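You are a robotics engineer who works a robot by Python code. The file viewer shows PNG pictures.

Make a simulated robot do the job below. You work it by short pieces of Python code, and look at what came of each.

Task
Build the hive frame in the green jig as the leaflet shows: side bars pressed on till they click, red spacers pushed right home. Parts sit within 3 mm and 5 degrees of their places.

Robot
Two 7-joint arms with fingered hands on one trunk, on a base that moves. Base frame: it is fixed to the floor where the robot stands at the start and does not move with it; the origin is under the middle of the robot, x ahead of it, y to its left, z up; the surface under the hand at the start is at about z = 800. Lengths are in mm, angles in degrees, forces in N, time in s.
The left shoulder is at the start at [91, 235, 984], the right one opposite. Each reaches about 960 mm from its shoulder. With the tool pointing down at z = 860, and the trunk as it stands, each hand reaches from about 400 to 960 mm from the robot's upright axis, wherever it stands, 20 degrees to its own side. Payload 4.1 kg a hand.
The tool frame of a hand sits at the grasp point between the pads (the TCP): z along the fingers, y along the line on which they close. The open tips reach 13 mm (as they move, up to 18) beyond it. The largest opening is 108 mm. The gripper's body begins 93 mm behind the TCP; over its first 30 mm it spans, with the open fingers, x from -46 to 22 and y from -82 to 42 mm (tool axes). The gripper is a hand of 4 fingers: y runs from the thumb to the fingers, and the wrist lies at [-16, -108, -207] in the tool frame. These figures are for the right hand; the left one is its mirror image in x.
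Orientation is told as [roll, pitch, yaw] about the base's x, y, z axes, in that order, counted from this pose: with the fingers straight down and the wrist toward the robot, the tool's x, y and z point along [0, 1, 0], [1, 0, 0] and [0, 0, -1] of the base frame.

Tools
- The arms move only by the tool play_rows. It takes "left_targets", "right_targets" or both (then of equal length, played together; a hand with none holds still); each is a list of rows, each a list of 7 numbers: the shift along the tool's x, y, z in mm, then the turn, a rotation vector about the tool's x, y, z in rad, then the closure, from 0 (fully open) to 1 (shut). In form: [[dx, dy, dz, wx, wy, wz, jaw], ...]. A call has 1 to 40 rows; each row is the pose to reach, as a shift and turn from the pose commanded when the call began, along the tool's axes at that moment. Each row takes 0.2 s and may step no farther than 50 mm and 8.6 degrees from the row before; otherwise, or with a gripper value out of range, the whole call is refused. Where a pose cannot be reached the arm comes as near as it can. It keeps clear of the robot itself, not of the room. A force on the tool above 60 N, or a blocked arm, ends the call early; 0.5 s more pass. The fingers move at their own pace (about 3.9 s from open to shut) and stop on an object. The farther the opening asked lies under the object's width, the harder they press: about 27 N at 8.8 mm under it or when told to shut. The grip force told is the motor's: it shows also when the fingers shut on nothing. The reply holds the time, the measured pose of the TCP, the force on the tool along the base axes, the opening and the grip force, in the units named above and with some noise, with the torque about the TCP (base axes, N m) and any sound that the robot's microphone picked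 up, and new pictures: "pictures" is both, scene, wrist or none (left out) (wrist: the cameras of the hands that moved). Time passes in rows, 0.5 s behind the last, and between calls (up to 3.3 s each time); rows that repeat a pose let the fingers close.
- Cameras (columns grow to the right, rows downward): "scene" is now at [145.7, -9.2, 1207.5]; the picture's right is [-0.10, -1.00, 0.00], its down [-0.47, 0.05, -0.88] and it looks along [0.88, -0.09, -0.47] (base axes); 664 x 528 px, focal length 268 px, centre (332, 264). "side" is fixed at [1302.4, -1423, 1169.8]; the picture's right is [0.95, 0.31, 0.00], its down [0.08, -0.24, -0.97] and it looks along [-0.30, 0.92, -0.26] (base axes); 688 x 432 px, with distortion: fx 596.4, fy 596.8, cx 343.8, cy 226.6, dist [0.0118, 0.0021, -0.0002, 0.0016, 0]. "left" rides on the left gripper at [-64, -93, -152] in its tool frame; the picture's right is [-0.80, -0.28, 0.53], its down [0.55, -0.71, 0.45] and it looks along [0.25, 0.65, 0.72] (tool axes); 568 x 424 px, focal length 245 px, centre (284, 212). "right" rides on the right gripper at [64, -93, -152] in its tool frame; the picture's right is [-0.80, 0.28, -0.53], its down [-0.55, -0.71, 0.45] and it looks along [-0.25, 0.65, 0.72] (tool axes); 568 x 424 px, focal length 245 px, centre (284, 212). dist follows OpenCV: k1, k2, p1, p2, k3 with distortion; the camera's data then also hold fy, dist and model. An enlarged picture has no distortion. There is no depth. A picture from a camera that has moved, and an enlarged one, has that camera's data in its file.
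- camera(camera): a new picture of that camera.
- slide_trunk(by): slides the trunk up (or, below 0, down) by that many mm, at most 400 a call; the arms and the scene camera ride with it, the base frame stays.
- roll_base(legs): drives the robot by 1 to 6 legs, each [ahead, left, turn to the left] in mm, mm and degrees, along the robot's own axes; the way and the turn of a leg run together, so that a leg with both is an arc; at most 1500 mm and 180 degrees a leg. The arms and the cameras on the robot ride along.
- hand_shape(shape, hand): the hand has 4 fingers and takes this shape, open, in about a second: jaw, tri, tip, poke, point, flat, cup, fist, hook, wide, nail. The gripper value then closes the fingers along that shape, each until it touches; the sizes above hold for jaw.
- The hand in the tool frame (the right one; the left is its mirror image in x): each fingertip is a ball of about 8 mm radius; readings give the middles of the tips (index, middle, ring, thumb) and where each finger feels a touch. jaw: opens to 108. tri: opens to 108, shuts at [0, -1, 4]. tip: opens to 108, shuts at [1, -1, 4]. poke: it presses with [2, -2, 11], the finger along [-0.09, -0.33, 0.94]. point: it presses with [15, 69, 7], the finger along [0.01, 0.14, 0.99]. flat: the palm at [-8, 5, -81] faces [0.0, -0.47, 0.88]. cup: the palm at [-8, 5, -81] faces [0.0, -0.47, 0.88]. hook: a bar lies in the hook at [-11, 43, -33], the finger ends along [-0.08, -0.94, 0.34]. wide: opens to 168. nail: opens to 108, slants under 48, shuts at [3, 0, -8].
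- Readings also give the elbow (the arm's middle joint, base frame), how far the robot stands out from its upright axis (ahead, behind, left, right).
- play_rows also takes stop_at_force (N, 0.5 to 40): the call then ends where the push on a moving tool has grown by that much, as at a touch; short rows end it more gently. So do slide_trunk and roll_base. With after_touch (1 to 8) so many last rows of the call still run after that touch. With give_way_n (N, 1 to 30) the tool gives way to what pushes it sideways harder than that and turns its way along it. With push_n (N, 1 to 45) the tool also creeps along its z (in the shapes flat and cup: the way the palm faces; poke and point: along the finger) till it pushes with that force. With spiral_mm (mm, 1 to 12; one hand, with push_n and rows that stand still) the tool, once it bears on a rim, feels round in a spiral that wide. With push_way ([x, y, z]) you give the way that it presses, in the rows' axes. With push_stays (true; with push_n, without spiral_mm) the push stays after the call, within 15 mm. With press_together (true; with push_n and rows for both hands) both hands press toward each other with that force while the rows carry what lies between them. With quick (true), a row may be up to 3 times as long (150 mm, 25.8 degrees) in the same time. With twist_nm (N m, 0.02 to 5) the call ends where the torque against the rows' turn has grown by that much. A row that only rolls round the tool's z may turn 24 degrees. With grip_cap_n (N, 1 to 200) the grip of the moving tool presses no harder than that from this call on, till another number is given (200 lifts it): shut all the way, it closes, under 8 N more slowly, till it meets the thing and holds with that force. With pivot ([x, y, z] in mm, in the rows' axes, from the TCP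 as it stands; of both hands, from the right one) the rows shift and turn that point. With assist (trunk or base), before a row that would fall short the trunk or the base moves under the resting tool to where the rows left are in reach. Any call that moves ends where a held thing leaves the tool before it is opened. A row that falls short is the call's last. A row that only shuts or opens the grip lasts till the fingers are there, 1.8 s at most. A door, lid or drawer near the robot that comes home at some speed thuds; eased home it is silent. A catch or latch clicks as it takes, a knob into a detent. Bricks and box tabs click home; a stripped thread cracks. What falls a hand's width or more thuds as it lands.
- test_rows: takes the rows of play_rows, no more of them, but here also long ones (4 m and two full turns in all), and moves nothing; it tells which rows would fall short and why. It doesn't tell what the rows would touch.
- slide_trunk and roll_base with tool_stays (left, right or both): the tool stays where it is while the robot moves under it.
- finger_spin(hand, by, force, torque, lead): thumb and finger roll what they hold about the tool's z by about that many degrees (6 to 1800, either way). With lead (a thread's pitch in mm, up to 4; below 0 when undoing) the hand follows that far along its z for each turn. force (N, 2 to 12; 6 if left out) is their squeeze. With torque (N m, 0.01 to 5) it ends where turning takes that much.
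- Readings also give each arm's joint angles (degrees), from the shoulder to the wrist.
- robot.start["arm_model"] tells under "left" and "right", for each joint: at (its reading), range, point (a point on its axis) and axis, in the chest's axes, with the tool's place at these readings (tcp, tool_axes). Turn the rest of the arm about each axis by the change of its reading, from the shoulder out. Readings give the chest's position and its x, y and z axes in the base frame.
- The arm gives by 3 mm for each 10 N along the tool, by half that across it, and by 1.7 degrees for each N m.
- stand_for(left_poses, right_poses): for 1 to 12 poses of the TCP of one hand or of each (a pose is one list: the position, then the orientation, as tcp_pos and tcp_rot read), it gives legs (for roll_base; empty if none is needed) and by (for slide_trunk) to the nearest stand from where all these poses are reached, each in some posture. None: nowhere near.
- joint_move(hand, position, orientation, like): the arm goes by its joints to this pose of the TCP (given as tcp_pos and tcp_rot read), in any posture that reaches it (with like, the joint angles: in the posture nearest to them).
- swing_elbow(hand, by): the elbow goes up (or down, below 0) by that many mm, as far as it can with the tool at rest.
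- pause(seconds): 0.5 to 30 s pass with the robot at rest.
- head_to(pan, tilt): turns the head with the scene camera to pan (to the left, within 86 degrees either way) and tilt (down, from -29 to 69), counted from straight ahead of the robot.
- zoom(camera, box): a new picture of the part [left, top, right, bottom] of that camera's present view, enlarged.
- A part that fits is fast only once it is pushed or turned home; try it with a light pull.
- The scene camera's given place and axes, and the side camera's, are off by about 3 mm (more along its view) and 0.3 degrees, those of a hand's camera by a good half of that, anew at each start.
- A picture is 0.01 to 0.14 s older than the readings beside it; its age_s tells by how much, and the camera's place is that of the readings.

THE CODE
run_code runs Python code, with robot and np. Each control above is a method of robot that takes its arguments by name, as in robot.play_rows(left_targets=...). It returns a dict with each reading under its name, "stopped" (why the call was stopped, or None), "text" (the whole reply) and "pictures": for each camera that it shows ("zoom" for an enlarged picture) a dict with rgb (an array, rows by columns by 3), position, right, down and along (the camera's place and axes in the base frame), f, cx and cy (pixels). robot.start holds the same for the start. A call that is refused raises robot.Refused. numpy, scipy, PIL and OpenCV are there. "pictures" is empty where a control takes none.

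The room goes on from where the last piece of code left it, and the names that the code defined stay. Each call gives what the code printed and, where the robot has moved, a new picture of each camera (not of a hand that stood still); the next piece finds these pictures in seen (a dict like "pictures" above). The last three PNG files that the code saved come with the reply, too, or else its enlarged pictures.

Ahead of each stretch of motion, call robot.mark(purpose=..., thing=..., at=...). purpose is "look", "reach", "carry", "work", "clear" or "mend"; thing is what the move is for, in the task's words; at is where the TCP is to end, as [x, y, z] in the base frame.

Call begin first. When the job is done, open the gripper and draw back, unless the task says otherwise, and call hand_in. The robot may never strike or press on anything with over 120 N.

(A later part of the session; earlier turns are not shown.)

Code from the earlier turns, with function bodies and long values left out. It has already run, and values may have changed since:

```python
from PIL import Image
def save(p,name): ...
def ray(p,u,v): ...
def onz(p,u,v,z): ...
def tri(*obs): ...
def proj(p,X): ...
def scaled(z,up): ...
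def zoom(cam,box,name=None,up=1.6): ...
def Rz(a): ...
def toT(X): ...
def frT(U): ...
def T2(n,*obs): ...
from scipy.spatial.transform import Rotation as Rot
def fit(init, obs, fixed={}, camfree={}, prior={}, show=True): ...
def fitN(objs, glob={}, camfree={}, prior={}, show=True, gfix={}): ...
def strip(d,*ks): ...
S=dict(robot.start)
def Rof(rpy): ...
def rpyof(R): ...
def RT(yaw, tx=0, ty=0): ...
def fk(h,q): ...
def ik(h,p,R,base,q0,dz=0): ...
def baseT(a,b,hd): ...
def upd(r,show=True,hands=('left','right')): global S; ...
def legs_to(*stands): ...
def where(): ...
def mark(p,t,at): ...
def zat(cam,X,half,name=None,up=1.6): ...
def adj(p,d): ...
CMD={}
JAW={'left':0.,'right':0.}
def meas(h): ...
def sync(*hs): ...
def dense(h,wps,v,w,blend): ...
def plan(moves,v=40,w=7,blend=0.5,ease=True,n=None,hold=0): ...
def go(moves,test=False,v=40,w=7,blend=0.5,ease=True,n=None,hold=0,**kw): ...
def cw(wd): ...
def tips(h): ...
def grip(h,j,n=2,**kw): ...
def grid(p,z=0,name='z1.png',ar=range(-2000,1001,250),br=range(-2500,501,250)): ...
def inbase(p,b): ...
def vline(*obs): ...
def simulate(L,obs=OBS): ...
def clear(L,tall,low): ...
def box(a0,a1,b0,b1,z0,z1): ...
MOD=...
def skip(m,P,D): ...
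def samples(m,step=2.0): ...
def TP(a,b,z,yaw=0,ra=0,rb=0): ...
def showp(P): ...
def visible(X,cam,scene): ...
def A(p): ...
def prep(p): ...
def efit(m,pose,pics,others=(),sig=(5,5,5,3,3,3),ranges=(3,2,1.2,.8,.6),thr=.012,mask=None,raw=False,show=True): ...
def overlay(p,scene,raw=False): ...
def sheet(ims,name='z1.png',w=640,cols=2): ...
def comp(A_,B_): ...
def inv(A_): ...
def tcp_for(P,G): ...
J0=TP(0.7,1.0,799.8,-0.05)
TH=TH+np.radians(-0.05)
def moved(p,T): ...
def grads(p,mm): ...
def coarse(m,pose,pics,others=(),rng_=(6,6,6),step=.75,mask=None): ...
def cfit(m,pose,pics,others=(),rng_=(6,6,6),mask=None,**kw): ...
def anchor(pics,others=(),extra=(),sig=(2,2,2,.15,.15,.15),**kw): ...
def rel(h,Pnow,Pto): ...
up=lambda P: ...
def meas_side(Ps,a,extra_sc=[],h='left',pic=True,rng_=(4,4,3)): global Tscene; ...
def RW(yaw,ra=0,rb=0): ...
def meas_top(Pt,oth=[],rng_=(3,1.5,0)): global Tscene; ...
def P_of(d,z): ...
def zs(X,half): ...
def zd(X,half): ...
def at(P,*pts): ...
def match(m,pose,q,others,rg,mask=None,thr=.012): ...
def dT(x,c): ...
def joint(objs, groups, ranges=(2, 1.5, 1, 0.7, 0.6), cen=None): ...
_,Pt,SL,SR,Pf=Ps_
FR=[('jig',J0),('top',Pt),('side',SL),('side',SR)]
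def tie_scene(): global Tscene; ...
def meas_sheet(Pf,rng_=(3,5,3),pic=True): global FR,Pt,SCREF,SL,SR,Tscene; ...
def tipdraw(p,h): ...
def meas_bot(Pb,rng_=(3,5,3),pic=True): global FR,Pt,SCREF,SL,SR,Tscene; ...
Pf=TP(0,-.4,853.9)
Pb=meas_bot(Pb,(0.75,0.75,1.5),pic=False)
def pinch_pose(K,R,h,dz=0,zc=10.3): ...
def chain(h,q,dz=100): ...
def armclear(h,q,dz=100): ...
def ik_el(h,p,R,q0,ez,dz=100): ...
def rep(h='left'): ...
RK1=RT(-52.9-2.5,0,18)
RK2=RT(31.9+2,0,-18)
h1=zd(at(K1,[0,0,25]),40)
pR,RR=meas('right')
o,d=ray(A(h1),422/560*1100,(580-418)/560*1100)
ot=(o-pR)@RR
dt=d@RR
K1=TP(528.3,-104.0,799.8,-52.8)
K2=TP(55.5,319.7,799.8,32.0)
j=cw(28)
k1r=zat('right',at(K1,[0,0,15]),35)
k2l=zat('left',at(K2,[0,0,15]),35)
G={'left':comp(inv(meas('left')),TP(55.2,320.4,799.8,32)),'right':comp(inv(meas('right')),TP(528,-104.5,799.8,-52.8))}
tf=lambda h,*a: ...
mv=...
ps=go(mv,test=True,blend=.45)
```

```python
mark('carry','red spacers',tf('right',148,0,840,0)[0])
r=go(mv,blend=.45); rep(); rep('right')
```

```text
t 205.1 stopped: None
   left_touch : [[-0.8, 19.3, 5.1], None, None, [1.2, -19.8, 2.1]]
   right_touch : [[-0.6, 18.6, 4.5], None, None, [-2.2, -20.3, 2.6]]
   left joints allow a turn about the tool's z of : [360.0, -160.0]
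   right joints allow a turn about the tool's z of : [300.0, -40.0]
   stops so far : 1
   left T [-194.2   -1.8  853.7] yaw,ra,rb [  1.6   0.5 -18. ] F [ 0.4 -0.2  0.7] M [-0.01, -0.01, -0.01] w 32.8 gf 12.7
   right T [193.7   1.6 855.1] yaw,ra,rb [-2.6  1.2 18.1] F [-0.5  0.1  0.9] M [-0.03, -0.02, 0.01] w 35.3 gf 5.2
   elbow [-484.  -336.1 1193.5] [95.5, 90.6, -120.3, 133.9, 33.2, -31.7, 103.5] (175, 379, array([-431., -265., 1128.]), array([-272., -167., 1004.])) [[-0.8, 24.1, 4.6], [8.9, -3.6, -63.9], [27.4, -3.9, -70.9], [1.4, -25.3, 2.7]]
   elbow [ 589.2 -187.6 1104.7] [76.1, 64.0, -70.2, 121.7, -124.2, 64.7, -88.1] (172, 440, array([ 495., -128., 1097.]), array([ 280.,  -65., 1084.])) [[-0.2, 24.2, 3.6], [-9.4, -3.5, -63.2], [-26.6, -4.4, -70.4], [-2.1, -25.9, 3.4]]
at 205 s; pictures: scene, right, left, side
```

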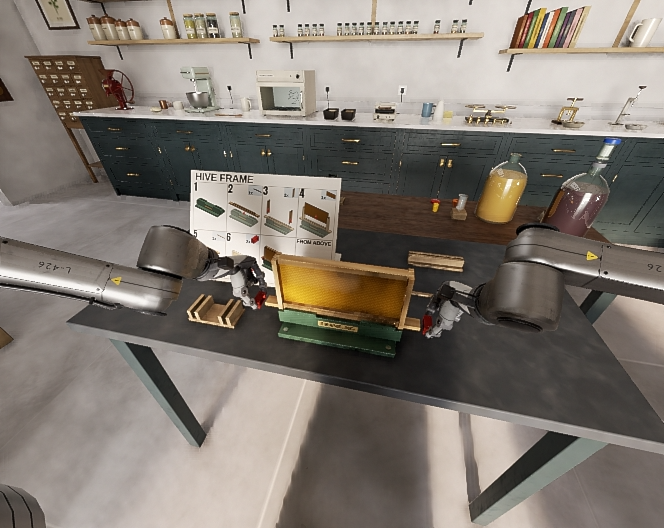

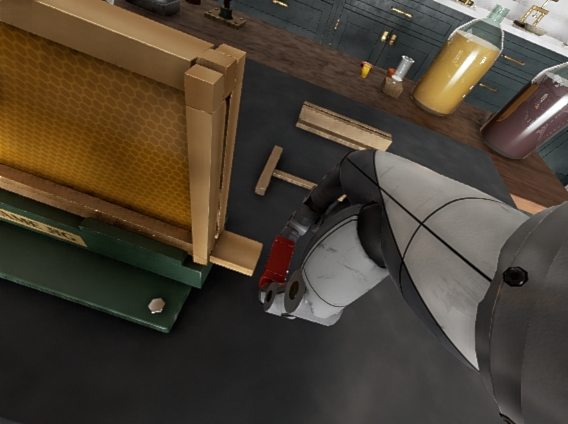

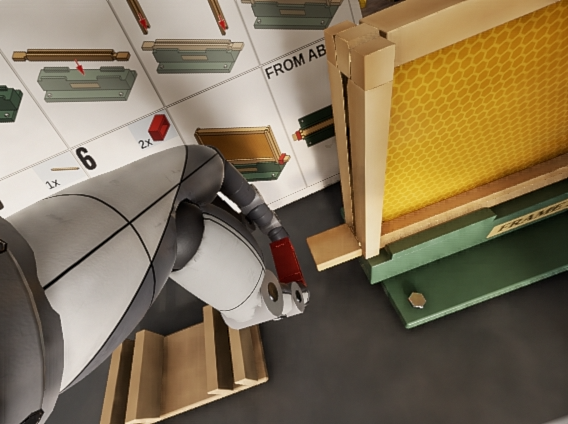

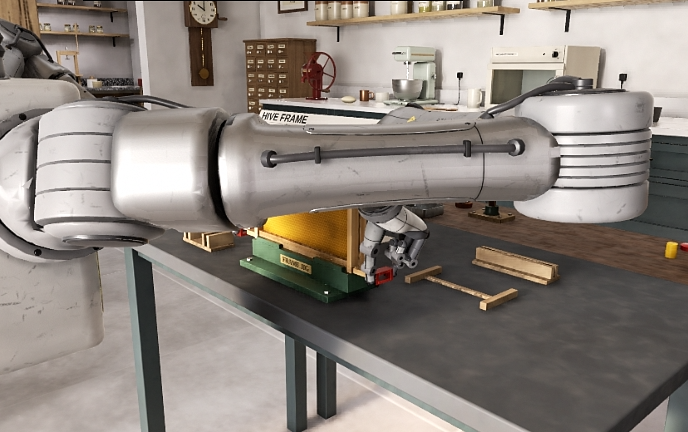

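```python
MOD['sp']=[box(-7.95,7.95,t*13.5,t*19,0,19) for t in(-1,1)]+[box(-7.95,7.95,-13.5,13.5,0,4.5),box(-7.95,7.95,-13.5,13.5,14.5,19)]
MOD['thumb']=[box(-8,8,-10,5,-30,9)]
def ASM(): return FR+[('sheet',Pf),('bot',Pb)]
def meas_sp(h,K,rng_=(3,3,3),pic=None):
    global Pt,SL,SR,FR
    s=1 if h=='right' else -1; tie_scene(); a=toT(K[0])[0]; c=frT([(a+s*165)/2,0,851])
    th=('thumb',comp(meas(h),(np.array(S[h+'_fingertips'][3]),np.eye(3))))
    oth=ASM()[1:]+[('sp',K),th]
    sp=[zs(c,42),zs(frT([s*110,0,840]),62),zs(frT([-s*110,0,840]),62)]
    dp=[zd(c,26),zd(frT([s*110,0,840]),42)]
    hp_,_=anchor([zat(h,frT([s*100,0,835]),60)],oth,extra=[zat(h,c,36),zat(h,frT([[s*135,0,850],[s*135,0,985]]),20)],show=False)
    K=coarse('sp',K,[sp[0],dp[0],hp_[1]],ASM()+[th],rng_,step=.5)
    sb=(1,.5,.15,.3,.3,.3); no=lambda P:P[:,0]>999
    Ps_,Qs,Ts=joint([('jig',J0,None),('top',Pt,(1.5,.5,.3,.3,.1,.3),lambda P:abs(P[:,0])>100),('side',SL,sb if s<0 else None,None if s<0 else no),('side',SR,sb if s>0 else None,None if s>0 else no),('sp',K,(3,3,3,4,4,4)),('sheet',Pf,None,no),('bot',Pb,None,no),(*th,None,no)],[(sp,(1,1,1,.1,.1,.1)),(dp,(.3,.3,.3,.01,.01,.01)),(hp_,(2,2,2,.3,.3,.3))],ranges=(1.5,1.2,.8,.6))
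    Pt,SL,SR,K=Ps_[1:5]; FR=[('jig',J0),('top',Pt),('side',SL),('side',SR)]
    lug=toT(at(Pt,[s*175,0,4.25])[0]); mouth=toT(at(K,[-s*8,0,9.5])[0]); print('  lug end',lug.round(2).tolist(),'mouth',mouth.round(2).tolist(),'diff',(mouth-lug).round(2).tolist())
    if pic is not None: pic+= [overlay(p,[('sp',K),('top',Pt),('side',SL if s<0 else SR)]) for p in (Qs[0],Qs[6],Qs[3])]
    return K
ims=[]; KK={h:meas_sp(h,comp(meas(h),G[h]),pic=ims) for h in('left','right')}
sheet(ims,w=520,cols=3)
```

```text
top [0.44, -0.21, 845.01, -0.08, -1.43, -0.01]
side [-134.8, 0.28, 844.75, 0.18, -0.05, 0.17]
sp [-195.05, -0.7, 837.9, -0.08, -0.85, 0.5]
cams [[0.83, -1.0, 0.73, 0.01, 0.08, 0.05], [0.18, 0.22, -0.1, 0.0, -0.0, -0.0], [0.12, -0.07, -0.11, 0.01, 0.07, -0.04]] med 0.109
  lug end [-174.56, 0.13, 849.23] mouth [-186.97, -0.57, 847.33] diff [-12.41, -0.71, -1.91]
top [-0.07, -0.23, 844.77, -0.18, -1.54, -0.03]
side [135.02, -0.59, 845.03, 1.04, -0.08, -0.16]
sp [190.64, 1.24, 840.89, -1.18, 0.3, -0.75]
cams [[0.81, 1.43, -2.18, 0.01, 0.06, -0.01], [-0.16, -0.06, -0.02, -0.0, 0.0, -0.0], [0.1, -0.58, 0.53, 0.11, -0.09, 0.13]] med 0.133
  lug end [174.92, -0.66, 849.12] mouth [182.51, 1.36, 850.28] diff [7.59, 2.02, 1.16]
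at 205 s; pictures: z1.png
```

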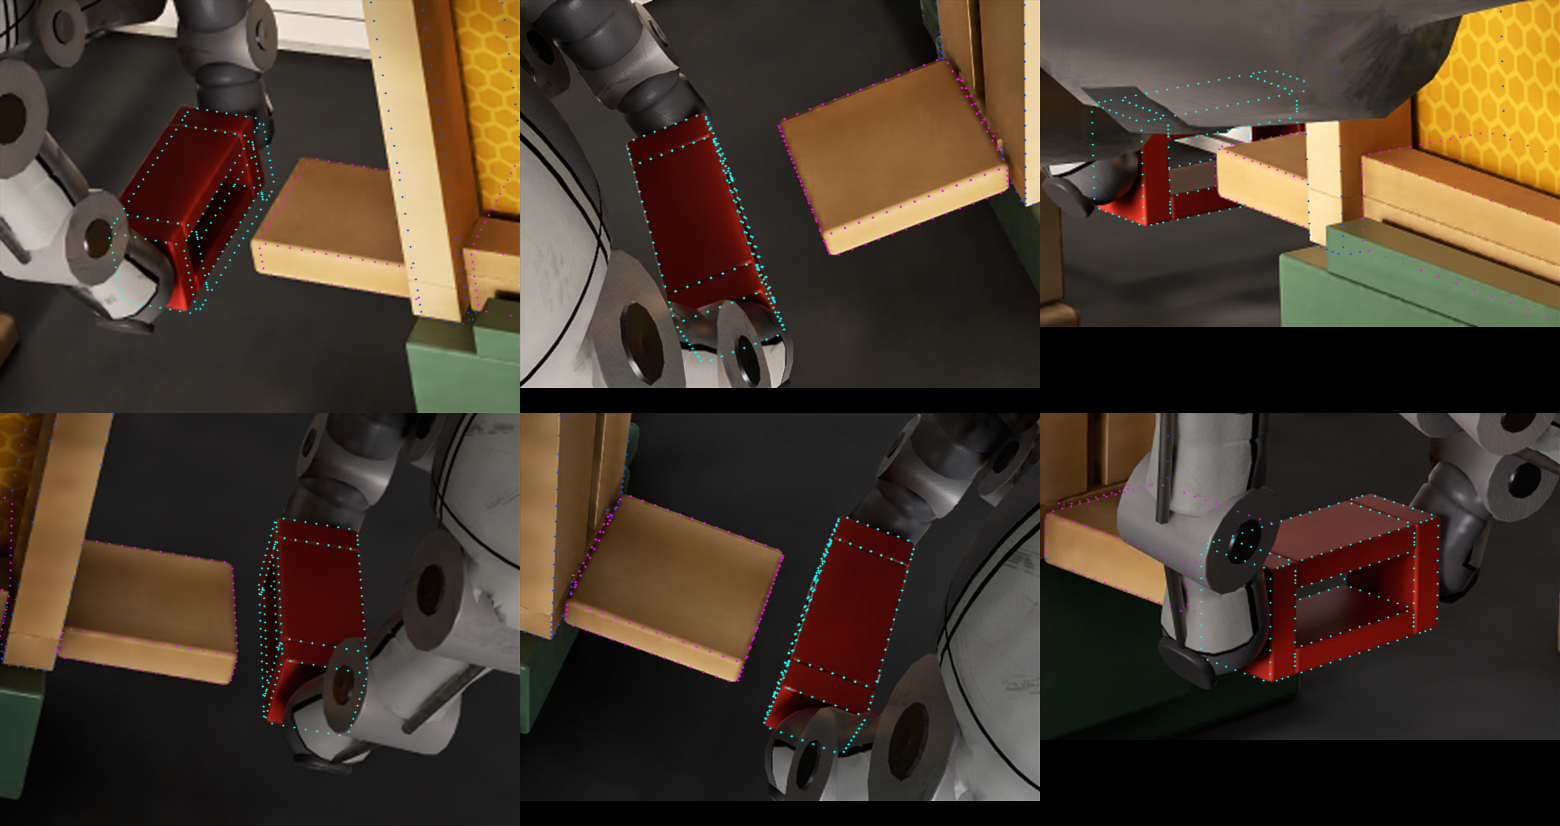

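```python
c=frT([-182,0,850]); tie_scene()
m1=zs(c,36); m2=zat('left',c,32); m3=zd(c,22)
for p,n in((m1,'z1.png'),(m2,'z2.png'),(m3,'z3.png')):
    Image.fromarray((255*(p['rgb']/255)**.7).astype(np.uint8)).save(n)
```

```text
at 205 s; pictures: z1.png, z2.png, z3.png
```

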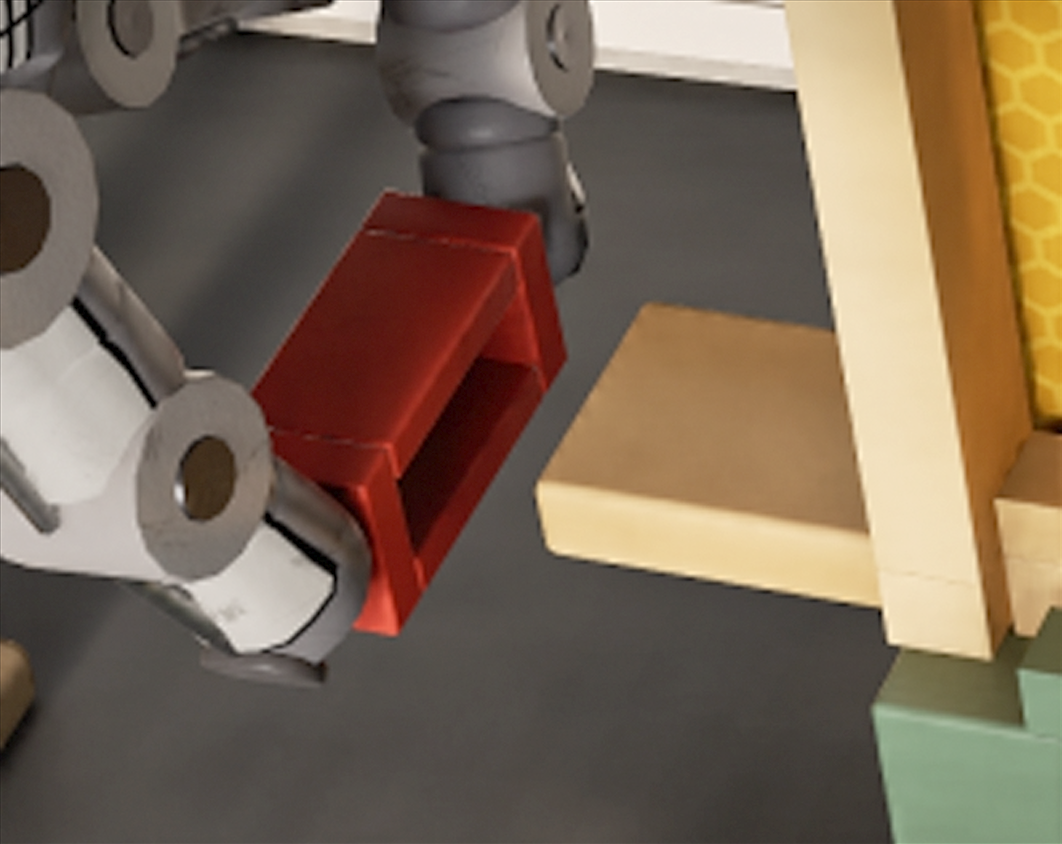

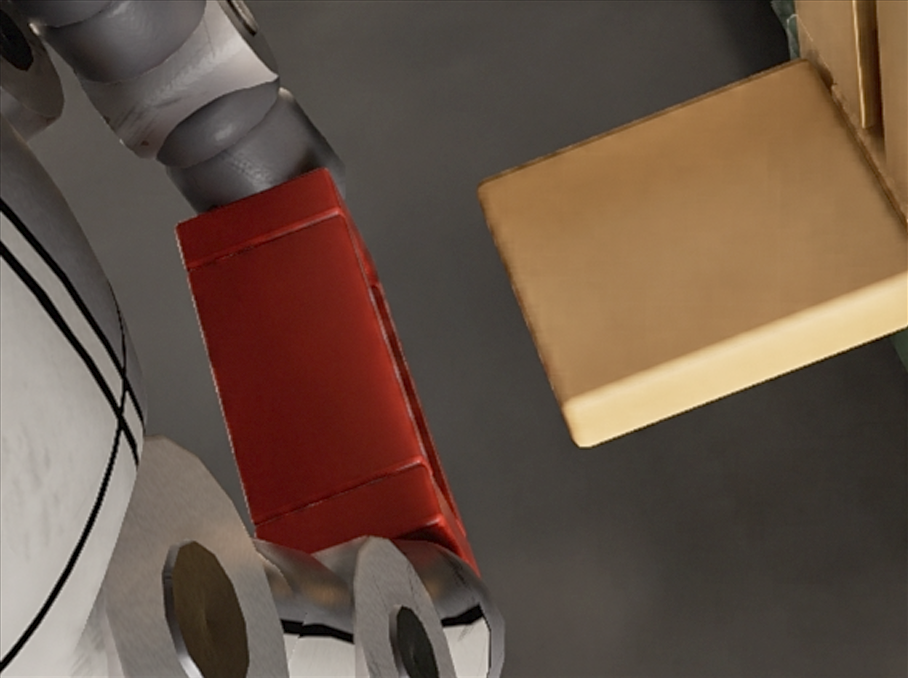

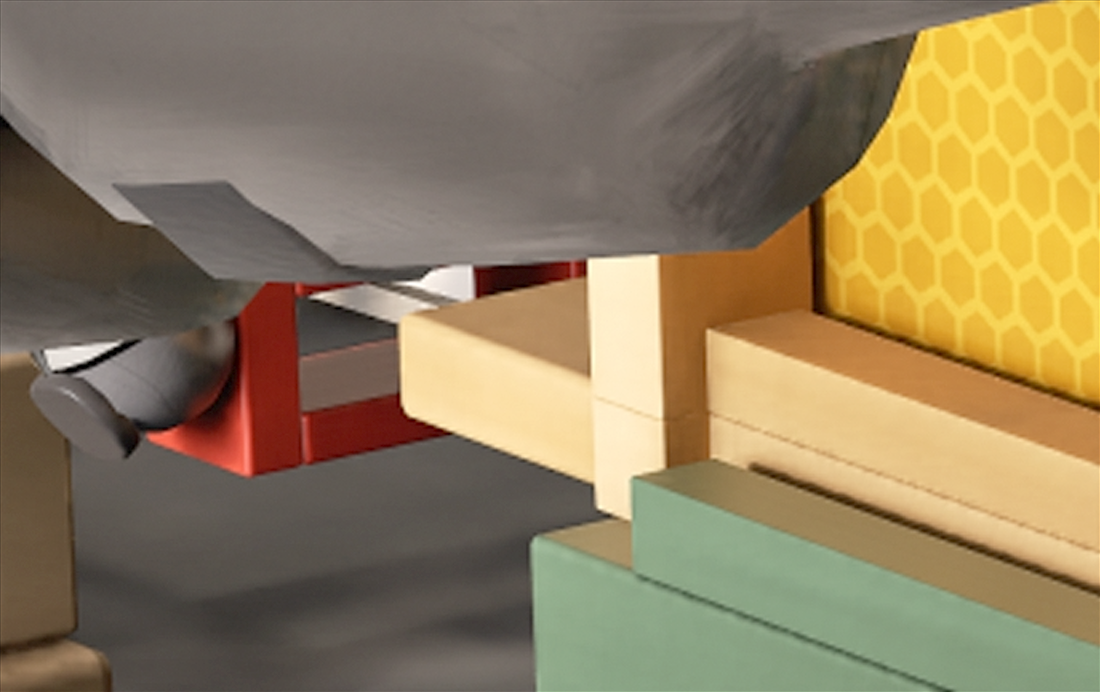

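```python
def local(p,pts):
    q=A(p); q['cam']='fixed'; e=np.array([(u,v) for u,v,_ in pts])-proj(q,at(Pt,*[x for _,_,x in pts])); print('  off',e.round(0).tolist()); m=e.mean(0)
    return dict(q,cx=q['cx']+m[0],cy=q['cy']+m[1])
Pt=TP(0.15,-0.2,844.9,-0.13)
q1=local(m1,[(645,302,(-175,12.8,8.5)),(535,481,(-175,-12.8,8.5)),(546,552,(-175,-12.8,0))])
q2=local(m2,[(476,183,(-175,12.8,8.5)),(561,405,(-175,-12.8,8.5)),(580,450,(-175,-12.8,0)),(806,58,(-141.3,12.8,8.5))])
q3=local(m3,[(398,316,(-175,-12.8,8.5)),(402,415,(-175,-12.8,0))])
ob=[(q1,[(385,189,'-t,W,H'),(535,213,'t,W,H'),(568,356,'t,W,0'),(365,484,'t,-W,H'),(397,637,'t,-W,0'),(364,230,'-t,wi,H'),(515,252,'t,wi,H'),(387,445,'t,-wi,H')]),
(q2,[(175,226,'-t,W,H'),(327,165,'t,W,H'),(444,516,'t,-W,H'),(186,269,'-t,wi,H'),(340,210,'t,wi,H'),(255,526,'-t,-wi,H'),(424,461,'t,-wi,H')]),
(q3,[(251,477,'t,-W,0'),(304,465,'t,-wi,0'),(302,414,'t,-wi,4.5'),(296,298,'t,-wi,14.5')])]
x0=KK['left'][0]
d,_=fit(dict(x=x0[0],y=x0[1],z=x0[2],th=-30,rx=0,ry=0),ob,fixed=dict(t=7.95,W=19,H=19,wi=13.5))
KK['left']=(np.array([d['x'],d['y'],d['z']]),Rot.from_euler('xyz',[d['rx'],d['ry'],d['th']],degrees=True).as_matrix()); print(showp(KK['left']),toT(at(KK['left'],[8,0,9.5])))
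ims=[]; Kc=meas_sp('left',KK['left'],(0,0,0),ims); sheet(ims,w=480,cols=3)
```

```text
off [[-19.0, -2.0], [-17.0, -12.0], [-20.0, -7.0]]
  off [[21.0, 10.0], [16.0, 2.0], [19.0, 7.0], [20.0, 12.0]]
  off [[2.0, -0.0], [2.0, -0.0]]
x=754.03(0.09), y=-356.07(0.11), z=837.93(0.09), th=-30.52(0.17), rx=-0.60(0.24), ry=-0.76(0.35)
  res px [2.3 3.1 3.6 3.8 2.  7.1 2.  3.5]
  res px [0.7 0.9 1.4 2.5 2.5 2.9 1.6]
  res px [2.7 0.8 0.7 1.7]
[-195.25, -0.73, 837.93, -0.31, -0.6, -0.76] [[-187.4   -0.7  847.5]]
top [0.42, -0.08, 844.97, -0.07, -0.64, 0.02]
side [-134.79, 0.31, 844.81, 0.11, -0.03, 0.18]
sp [-195.08, -0.62, 837.91, -0.19, -0.71, 0.44]
cams [[0.74, -1.02, 0.75, 0.03, 0.06, 0.02], [0.18, 0.22, -0.11, 0.0, -0.0, -0.0], [0.09, -0.19, -0.04, 0.05, 0.08, -0.07]] med 0.101
  lug end [-174.58, 0.18, 849.27] mouth [-187.01, -0.53, 847.35] diff [-12.43, -0.71, -1.92]
at 205 s; pictures: z1.png
```

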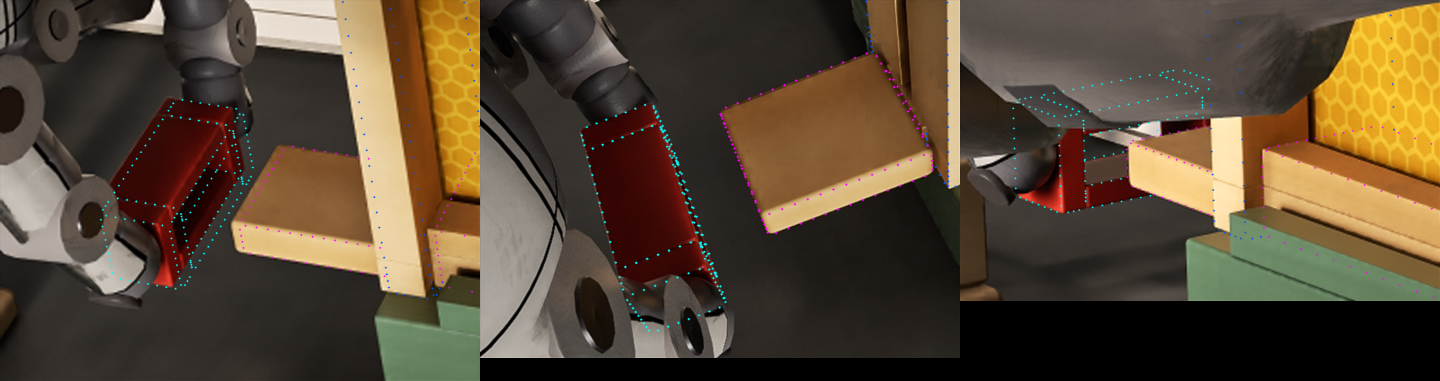

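```python
def meas_sp(h,K,rng_=(2,2,2),pic=None):
    global Pt,SL,SR,FR
    s=1 if h=='right' else -1; tie_scene(); a=toT(K[0])[0]; c=frT([(a+s*165)/2,0,851])
    th=('thumb',comp(meas(h),(np.array(S[h+'_fingertips'][3]),np.eye(3))))
    oth=ASM()[1:]+[('sp',K),th]
    sp,_=anchor([zs(frT([s*115,0,835]),55),zs(c,42)],oth,extra=[zs(frT([[s*135,0,850],[s*135,0,985]]),15)],show=False)
    dp=[zd(c,26),zd(frT([s*110,0,840]),42)]
    hp_,_=anchor([zat(h,frT([s*100,0,835]),60)],oth,extra=[zat(h,c,36),zat(h,frT([[s*135,0,850],[s*135,0,985]]),20)],show=False)
    # the loose frame may have slid along the jig
    Sx=SR if s>0 else SL; sh=coarse('side',Sx,[sp[2],hp_[2],dp[1]],[('jig',J0),('sheet',Pf),('bot',Pb)],(7,0,0),step=.25)[0]-Sx[0]; slide(sh)
    K=coarse('sp',K,[sp[1],dp[0],hp_[1]],ASM()+[th],rng_,step=.5)
    sb=(1,.5,.5,.5,.3,.3); no=lambda P:P[:,0]>999
    Ps_,Qs,Ts=joint([('jig',J0,None),('top',Pt,(1.5,.5,.5,.3,.2,.3),lambda P:P[:,0]*s>100),('side',SL,sb if s<0 else None,None if s<0 else no),('side',SR,sb if s>0 else None,None if s>0 else no),('sp',K,(3,3,3,4,4,4)),('sheet',Pf,None,no),('bot',Pb,None,no),(*th,None,no)],[(sp,(1.5,1.5,1.5,.2,.2,.2)),(dp,(.3,.3,.3,.01,.01,.01)),(hp_,(2,2,2,.3,.3,.3))],ranges=(1.5,1.2,.8,.6),cen=c)
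    Pt,SL,SR,K=Ps_[1:5]; FR=[('jig',J0),('top',Pt),('side',SL),('side',SR)]
    lug=toT(at(Pt,[s*175,0,4.25])[0]); mouth=toT(at(K,[-s*8,0,9.5])[0]); print('  lug end',lug.round(2).tolist(),'mouth',mouth.round(2).tolist(),'diff',(mouth-lug).round(2).tolist())
    if pic is not None: pic+= [overlay(p,[('sp',K),('top',Pt),('side',SL if s<0 else SR)]) for p in (Qs[1],Qs[6],Qs[3])]
    return K
def slide(sh):
    global Pt,SL,SR,Pf,Pb,FR
    Pt,SL,SR,Pf,Pb=[(P[0]+sh,P[1]) for P in(Pt,SL,SR,Pf,Pb)]; FR=[('jig',J0),('top',Pt),('side',SL),('side',SR)]
tg={'left':TP(-186.3,-0.05,839.2,-0.1,-.3,0),'right':TP(186.2,-0.1,840.0,-0.3,0.1,-.2)}
mark('work','red spacers',tf('right',148,0,840,0)[0])
r=go({h:[rel(h,KK[h],tg[h])] for h in tg},n=3)
ims=[]; KK={h:meas_sp(h,tg[h],pic=ims) for h in tg}; sheet(ims,w=480,cols=3)
```

```text
t 206.2 stopped: None
   left_touch : [[-0.6, 19.6, 3.8], None, None, [0.9, -19.5, 3.1]]
   right_touch : [[0.2, 16.9, 4.7], None, None, [-2.3, -19.0, 2.9]]
   left joints allow a turn about the tool's z of : [360.0, -160.0]
   right joints allow a turn about the tool's z of : [300.0, -40.0]
   stops so far : 1
   left T [-184.1   -1.1  854.4] yaw,ra,rb [  1.5   0.8 -17.3] F [-0.4 -0.7  0. ] M [0.0, -0.02, 0.0] w 33.2 gf 13.3
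   right T [189.4  -0.7 853.9] yaw,ra,rb [-1.9  0.7 18.5] F [0.6 0.2 0.7] M [-0.02, 0.01, 0.0] w 36.0 gf 6.2
top [0.51, -0.2, 845.25, -0.11, -1.1, -0.12]
side [-134.9, 0.35, 844.94, 0.19, 0.13, 0.11]
sp [-186.01, 0.84, 838.74, -0.41, -1.05, 0.9]
cams [[0.38, -0.58, 0.71, 0.05, -0.08, -0.09], [0.16, 0.2, -0.08, -0.0, -0.0, 0.0], [-0.18, -0.09, 0.67, 0.08, 0.02, -0.09]] med 0.091
  lug end [-174.49, 0.23, 849.14] mouth [-177.86, 0.96, 848.11] diff [-3.36, 0.73, -1.03]
top [-0.34, -0.35, 844.8, -0.14, -1.35, -0.0]
side [134.9, -0.61, 845.12, 1.12, 0.24, -0.21]
sp [186.12, 0.33, 839.39, -0.12, -0.18, -0.2]
cams [[0.06, -0.02, -0.04, 0.01, -0.0, -0.02], [-0.2, -0.13, -0.04, -0.0, 0.0, -0.0], [0.04, -0.25, 0.86, 0.17, -0.18, 0.02]] med 0.11
  lug end [174.66, -0.67, 849.07] mouth [178.08, 0.37, 848.86] diff [3.42, 1.05, -0.21]
at 206 s; pictures: scene, right, left, side, z1.png
```

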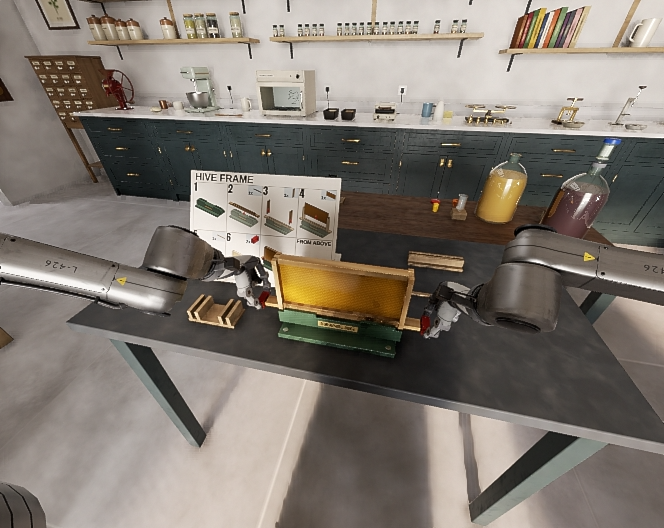

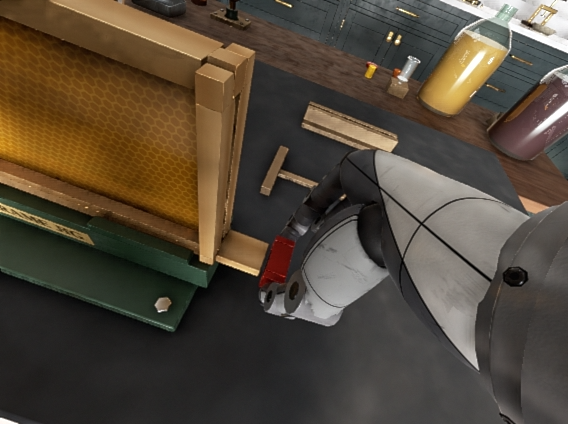

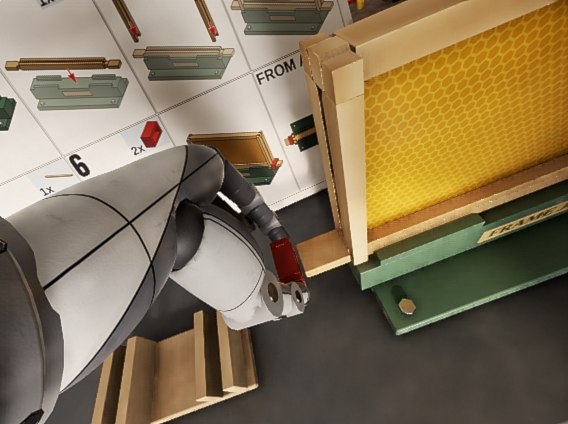

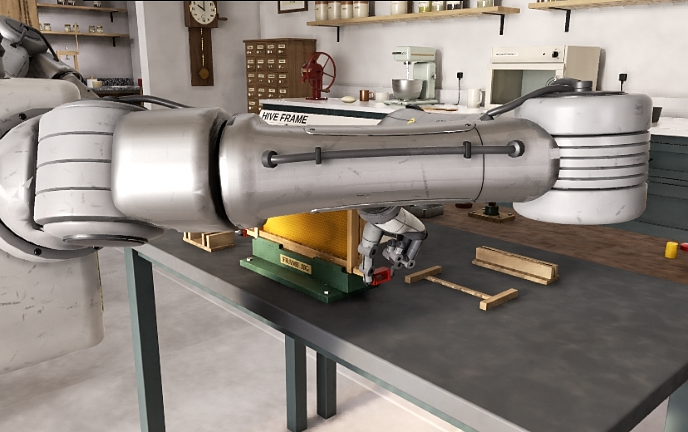

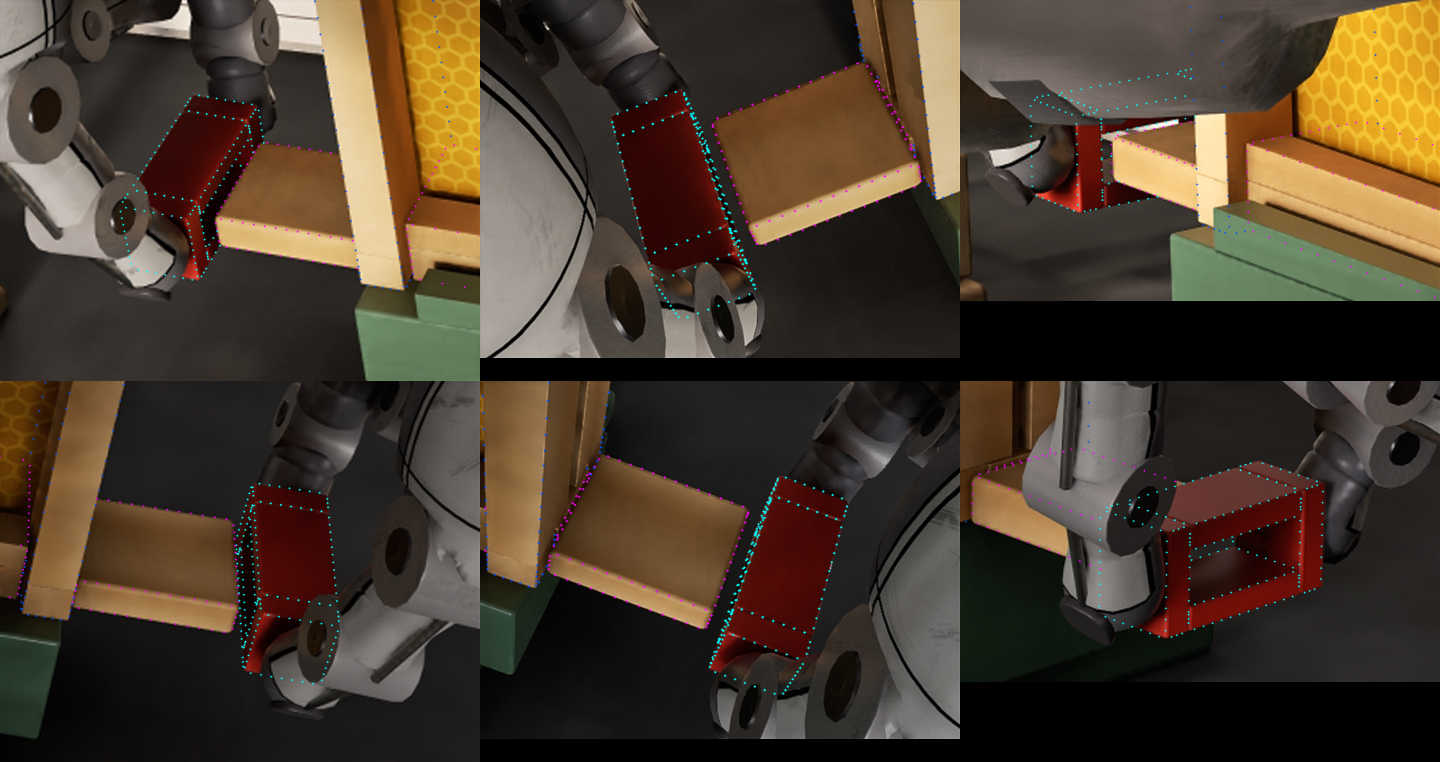

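```python
def sh_(h,d): return (CMD[h][0]+Rz(TH)@np.array(d,float),None)
dd={'left':[2.0,-0.65,1.0],'right':[-2.0,-0.95,0.25]}
r=go({h:[sh_(h,dd[h])] for h in dd},n=2,ease=False)
ims=[]; KK={h:meas_sp(h,(KK[h][0]+Rz(TH)@dd[h],KK[h][1]),pic=ims) for h in dd}; sheet([ims[1],ims[4]],w=480)
```

```text
t 207.1 stopped: None
   left_touch : [[-0.6, 19.3, 4.0], None, None, [1.3, -18.7, 2.8]]
   right_touch : [[0.3, 19.0, 5.1], None, None, [-2.0, -19.0, 3.0]]
   left joints allow a turn about the tool's z of : [360.0, -160.0]
   right joints allow a turn about the tool's z of : [300.0, -40.0]
   stops so far : 1
   left T [-183.1   -0.8  855.7] yaw,ra,rb [  1.5   0.9 -17.5] F [-0.1 -0.6 -0.1] M [-0.02, -0.01, 0.01] w 32.9 gf 12.9
   right T [188.7  -1.8 853.5] yaw,ra,rb [-1.9  0.7 18.5] F [ 1.4  0.4 -0.7] M [-0.02, -0.02, 0.02] w 35.7 gf 6.0
top [0.55, -0.48, 845.05, -0.19, -1.62, -0.06]
side [-134.85, 0.28, 845.07, 0.22, 0.14, 0.13]
sp [-184.27, 0.03, 839.78, -0.33, -0.56, 1.03]
cams [[0.34, -0.47, 0.56, -0.01, -0.09, -0.09], [0.15, 0.19, -0.08, -0.0, -0.0, 0.0], [-0.07, -0.1, 0.45, 0.03, 0.0, -0.05]] med 0.101
  lug end [-174.45, 0.22, 849.11] mouth [-176.1, 0.08, 849.13] diff [-1.65, -0.14, 0.02]
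top [-0.29, -0.48, 844.76, -0.17, -1.72, -0.1]
side [134.93, -0.59, 845.11, 1.09, 0.24, -0.02]
sp [184.99, -1.08, 839.62, -0.22, -0.41, -1.14]
cams [[0.47, 1.9, -2.75, -0.04, 0.18, -0.07], [-0.1, -0.1, 0.02, -0.0, -0.0, -0.0], [0.19, -0.38, 0.94, 0.16, -0.0, 0.01]] med 0.118
  lug end [174.7, -0.88, 849.31] mouth [176.8, -0.98, 848.96] diff [2.1, -0.1, -0.35]
at 207 s; pictures: scene, side, z1.png
```

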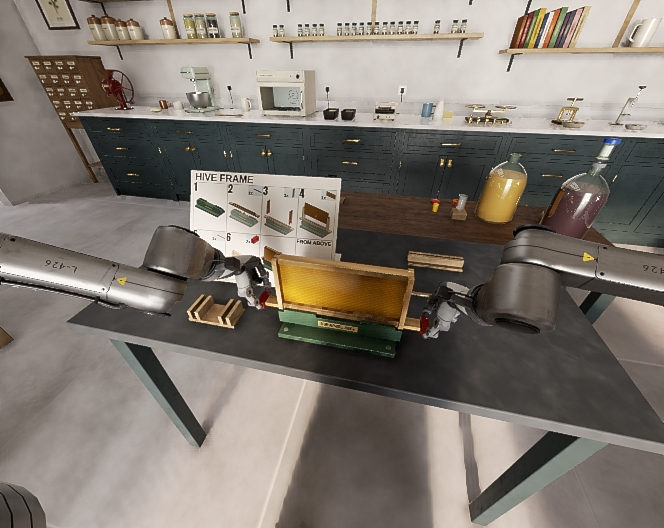

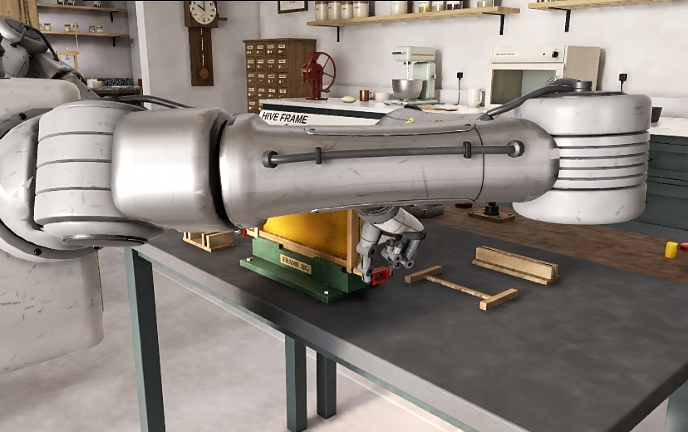

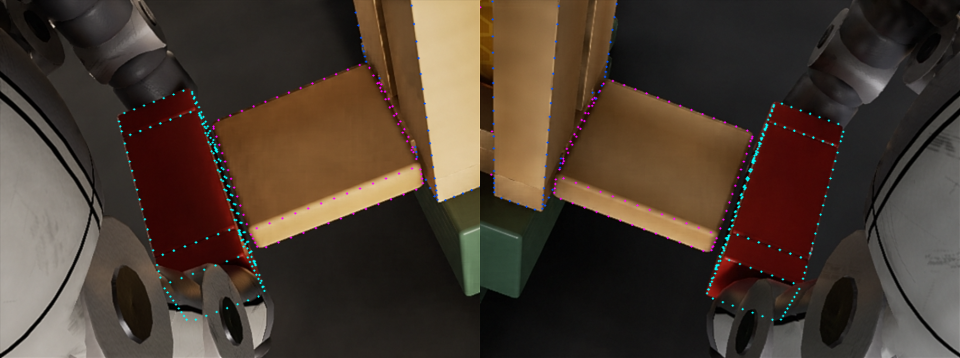

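```python
dd={'left':[8,0,0],'right':[-8.4,0,0.2]}
r=go({h:[sh_(h,dd[h])] for h in dd},n=5,ease=False,stop_at_force=3)
ims=[]; KK={h:meas_sp(h,(KK[h][0]+Rz(TH)@dd[h],KK[h][1]),(4,1.5,1.5),pic=ims) for h in dd}; sheet(ims,w=480,cols=3)
```

```text
t 208.6 stopped: None
   left_touch : [[-1.3, 19.4, 3.6], None, None, [0.8, -19.5, 2.4]]
   right_touch : [[0.0, 18.6, 4.3], None, None, [-1.4, -19.0, 2.8]]
   left joints allow a turn about the tool's z of : [360.0, -150.0]
   right joints allow a turn about the tool's z of : [300.0, -40.0]
   stops so far : 1
   left T [-174.    -0.5  854.8] yaw,ra,rb [  1.5   0.8 -17.5] F [-0.5  0.1  0.2] M [-0.04, 0.01, 0.02] w 32.8 gf 13.4
   right T [179.6  -1.1 853.9] yaw,ra,rb [-1.9  0.7 18.5] F [-0.2  0.1  0.3] M [0.01, 0.03, 0.02] w 35.7 gf 5.8
top [0.64, -0.66, 845.02, -0.28, -1.93, -0.01]
side [-134.79, 0.4, 845.13, 0.21, 0.17, 0.17]
sp [-176.22, 0.17, 839.25, -0.8, -1.2, 0.94]
cams [[0.45, -0.74, 0.89, -0.06, -0.09, -0.07], [0.16, 0.18, -0.08, 0.0, -0.0, 0.0], [0.04, -0.08, 0.38, 0.05, 0.13, -0.0]] med 0.11
  lug end [-174.36, 0.34, 849.22] mouth [-168.06, 0.26, 848.62] diff [6.3, -0.09, -0.6]
top [-0.49, -0.8, 844.79, 0.03, -1.84, -0.08]
side [134.9, -0.51, 845.14, 1.03, 0.23, -0.11]
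sp [176.52, -0.56, 839.9, 0.58, -1.09, -0.74]
cams [[0.15, 0.66, -0.93, 0.07, 0.08, 0.04], [-0.16, -0.11, -0.02, -0.0, 0.0, -0.0], [0.2, -0.58, 1.52, 0.17, -0.06, -0.02]] med 0.109
  lug end [174.51, -0.56, 849.29] mouth [168.39, -0.46, 849.3] diff [-6.11, 0.1, 0.01]
at 209 s; pictures: scene, right, left, side, z1.png
```

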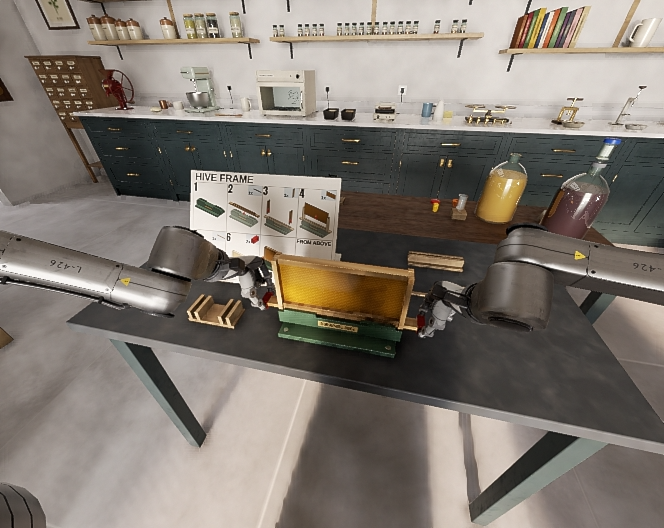

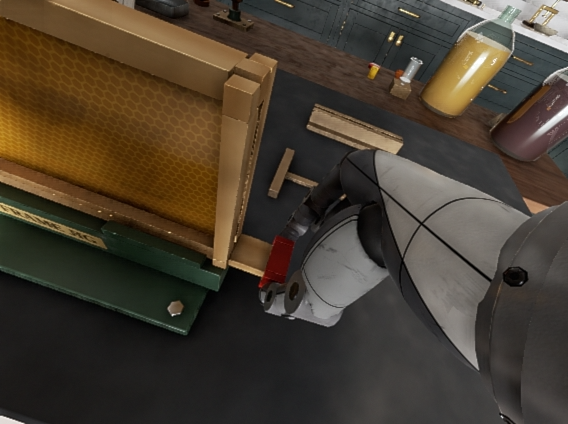

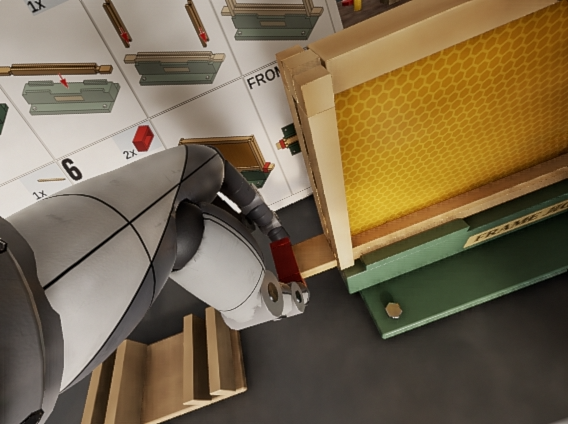

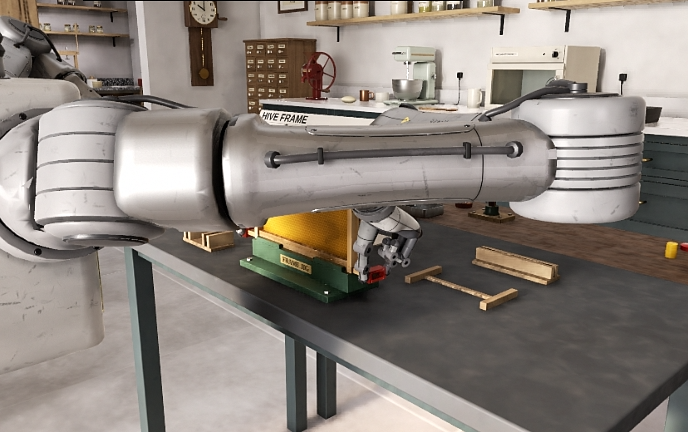

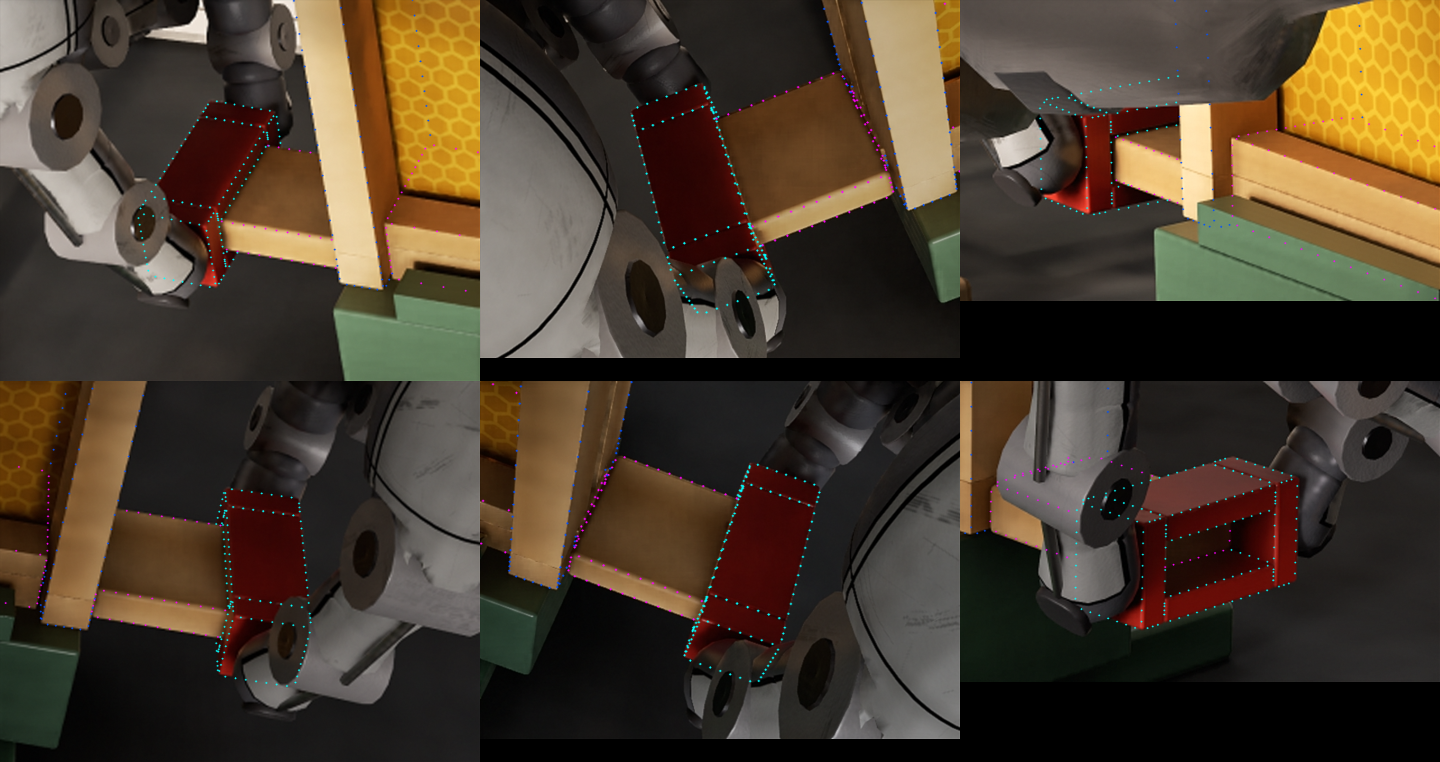

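```python
dd={'left':[28.2,0,0.4],'right':[-28.4,0,0]}
b4={h:meas(h)[0] for h in dd}
r=go({'left':[sh_('left',dd['left'])],'right':[(*sh_('right',dd['right']),cw(22))]},n=9,ease=False,stop_at_force=4)
ims=[]; KK={h:meas_sp(h,(KK[h][0]+meas(h)[0]-b4[h],KK[h][1]),(4,1.5,1.5),pic=ims) for h in dd}; sheet(ims,w=480,cols=3)
```

```text
t 210.9 stopped: None
   left_touch : [[-0.6, 18.9, 3.6], None, None, [1.2, -18.7, 3.2]]
   right_touch : [[0.3, 18.6, 3.5], None, None, [-0.7, -18.3, 2.6]]
   left joints allow a turn about the tool's z of : [360.0, -150.0]
   right joints allow a turn about the tool's z of : [300.0, -40.0]
   stops so far : 1
   left T [-146.     0.3  855.5] yaw,ra,rb [  1.5   0.8 -17.5] F [-0.8 -0.4 -1.3] M [-0.02, 0.01, 0.04] w 33.0 gf 13.1
   right T [151.8  -1.3 854.1] yaw,ra,rb [-1.9  0.7 18.5] F [ 1.5  0.9 -1. ] M [0.03, -0.01, 0.0] w 34.9 gf 6.1
top [-0.73, -0.41, 845.08, -0.26, -1.91, -0.04]
side [-134.94, 0.59, 845.21, 0.2, 0.17, 0.18]
sp [-147.95, -0.27, 840.15, -0.61, -0.63, -0.52]
cams [[0.19, -0.26, 0.28, -0.01, -0.1, -0.07], [0.17, 0.2, -0.08, 0.0, -0.0, 0.0], [-0.05, 0.1, -0.17, -0.12, 0.12, 0.01]] med 0.076
  lug end [-175.73, 0.54, 849.2] mouth [-140.03, -0.25, 849.72] diff [35.7, -0.78, 0.52]
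top [-0.03, -0.46, 845.01, -0.21, -1.66, -0.09]
side [134.68, -0.79, 845.46, 1.01, 0.1, -0.16]
sp [147.72, -0.78, 840.12, 0.91, -0.49, -0.52]
cams [[0.08, 0.44, -0.61, 0.15, 0.03, 0.06], [-0.18, -0.13, 0.03, -0.0, 0.0, -0.0], [-0.01, -0.32, 0.94, 0.08, -0.05, 0.01]] med 0.103
  lug end [174.96, -0.97, 849.54] mouth [139.63, -0.83, 849.55] diff [-35.33, 0.14, 0.01]
at 211 s; pictures: scene, right, left, side, z1.png
```

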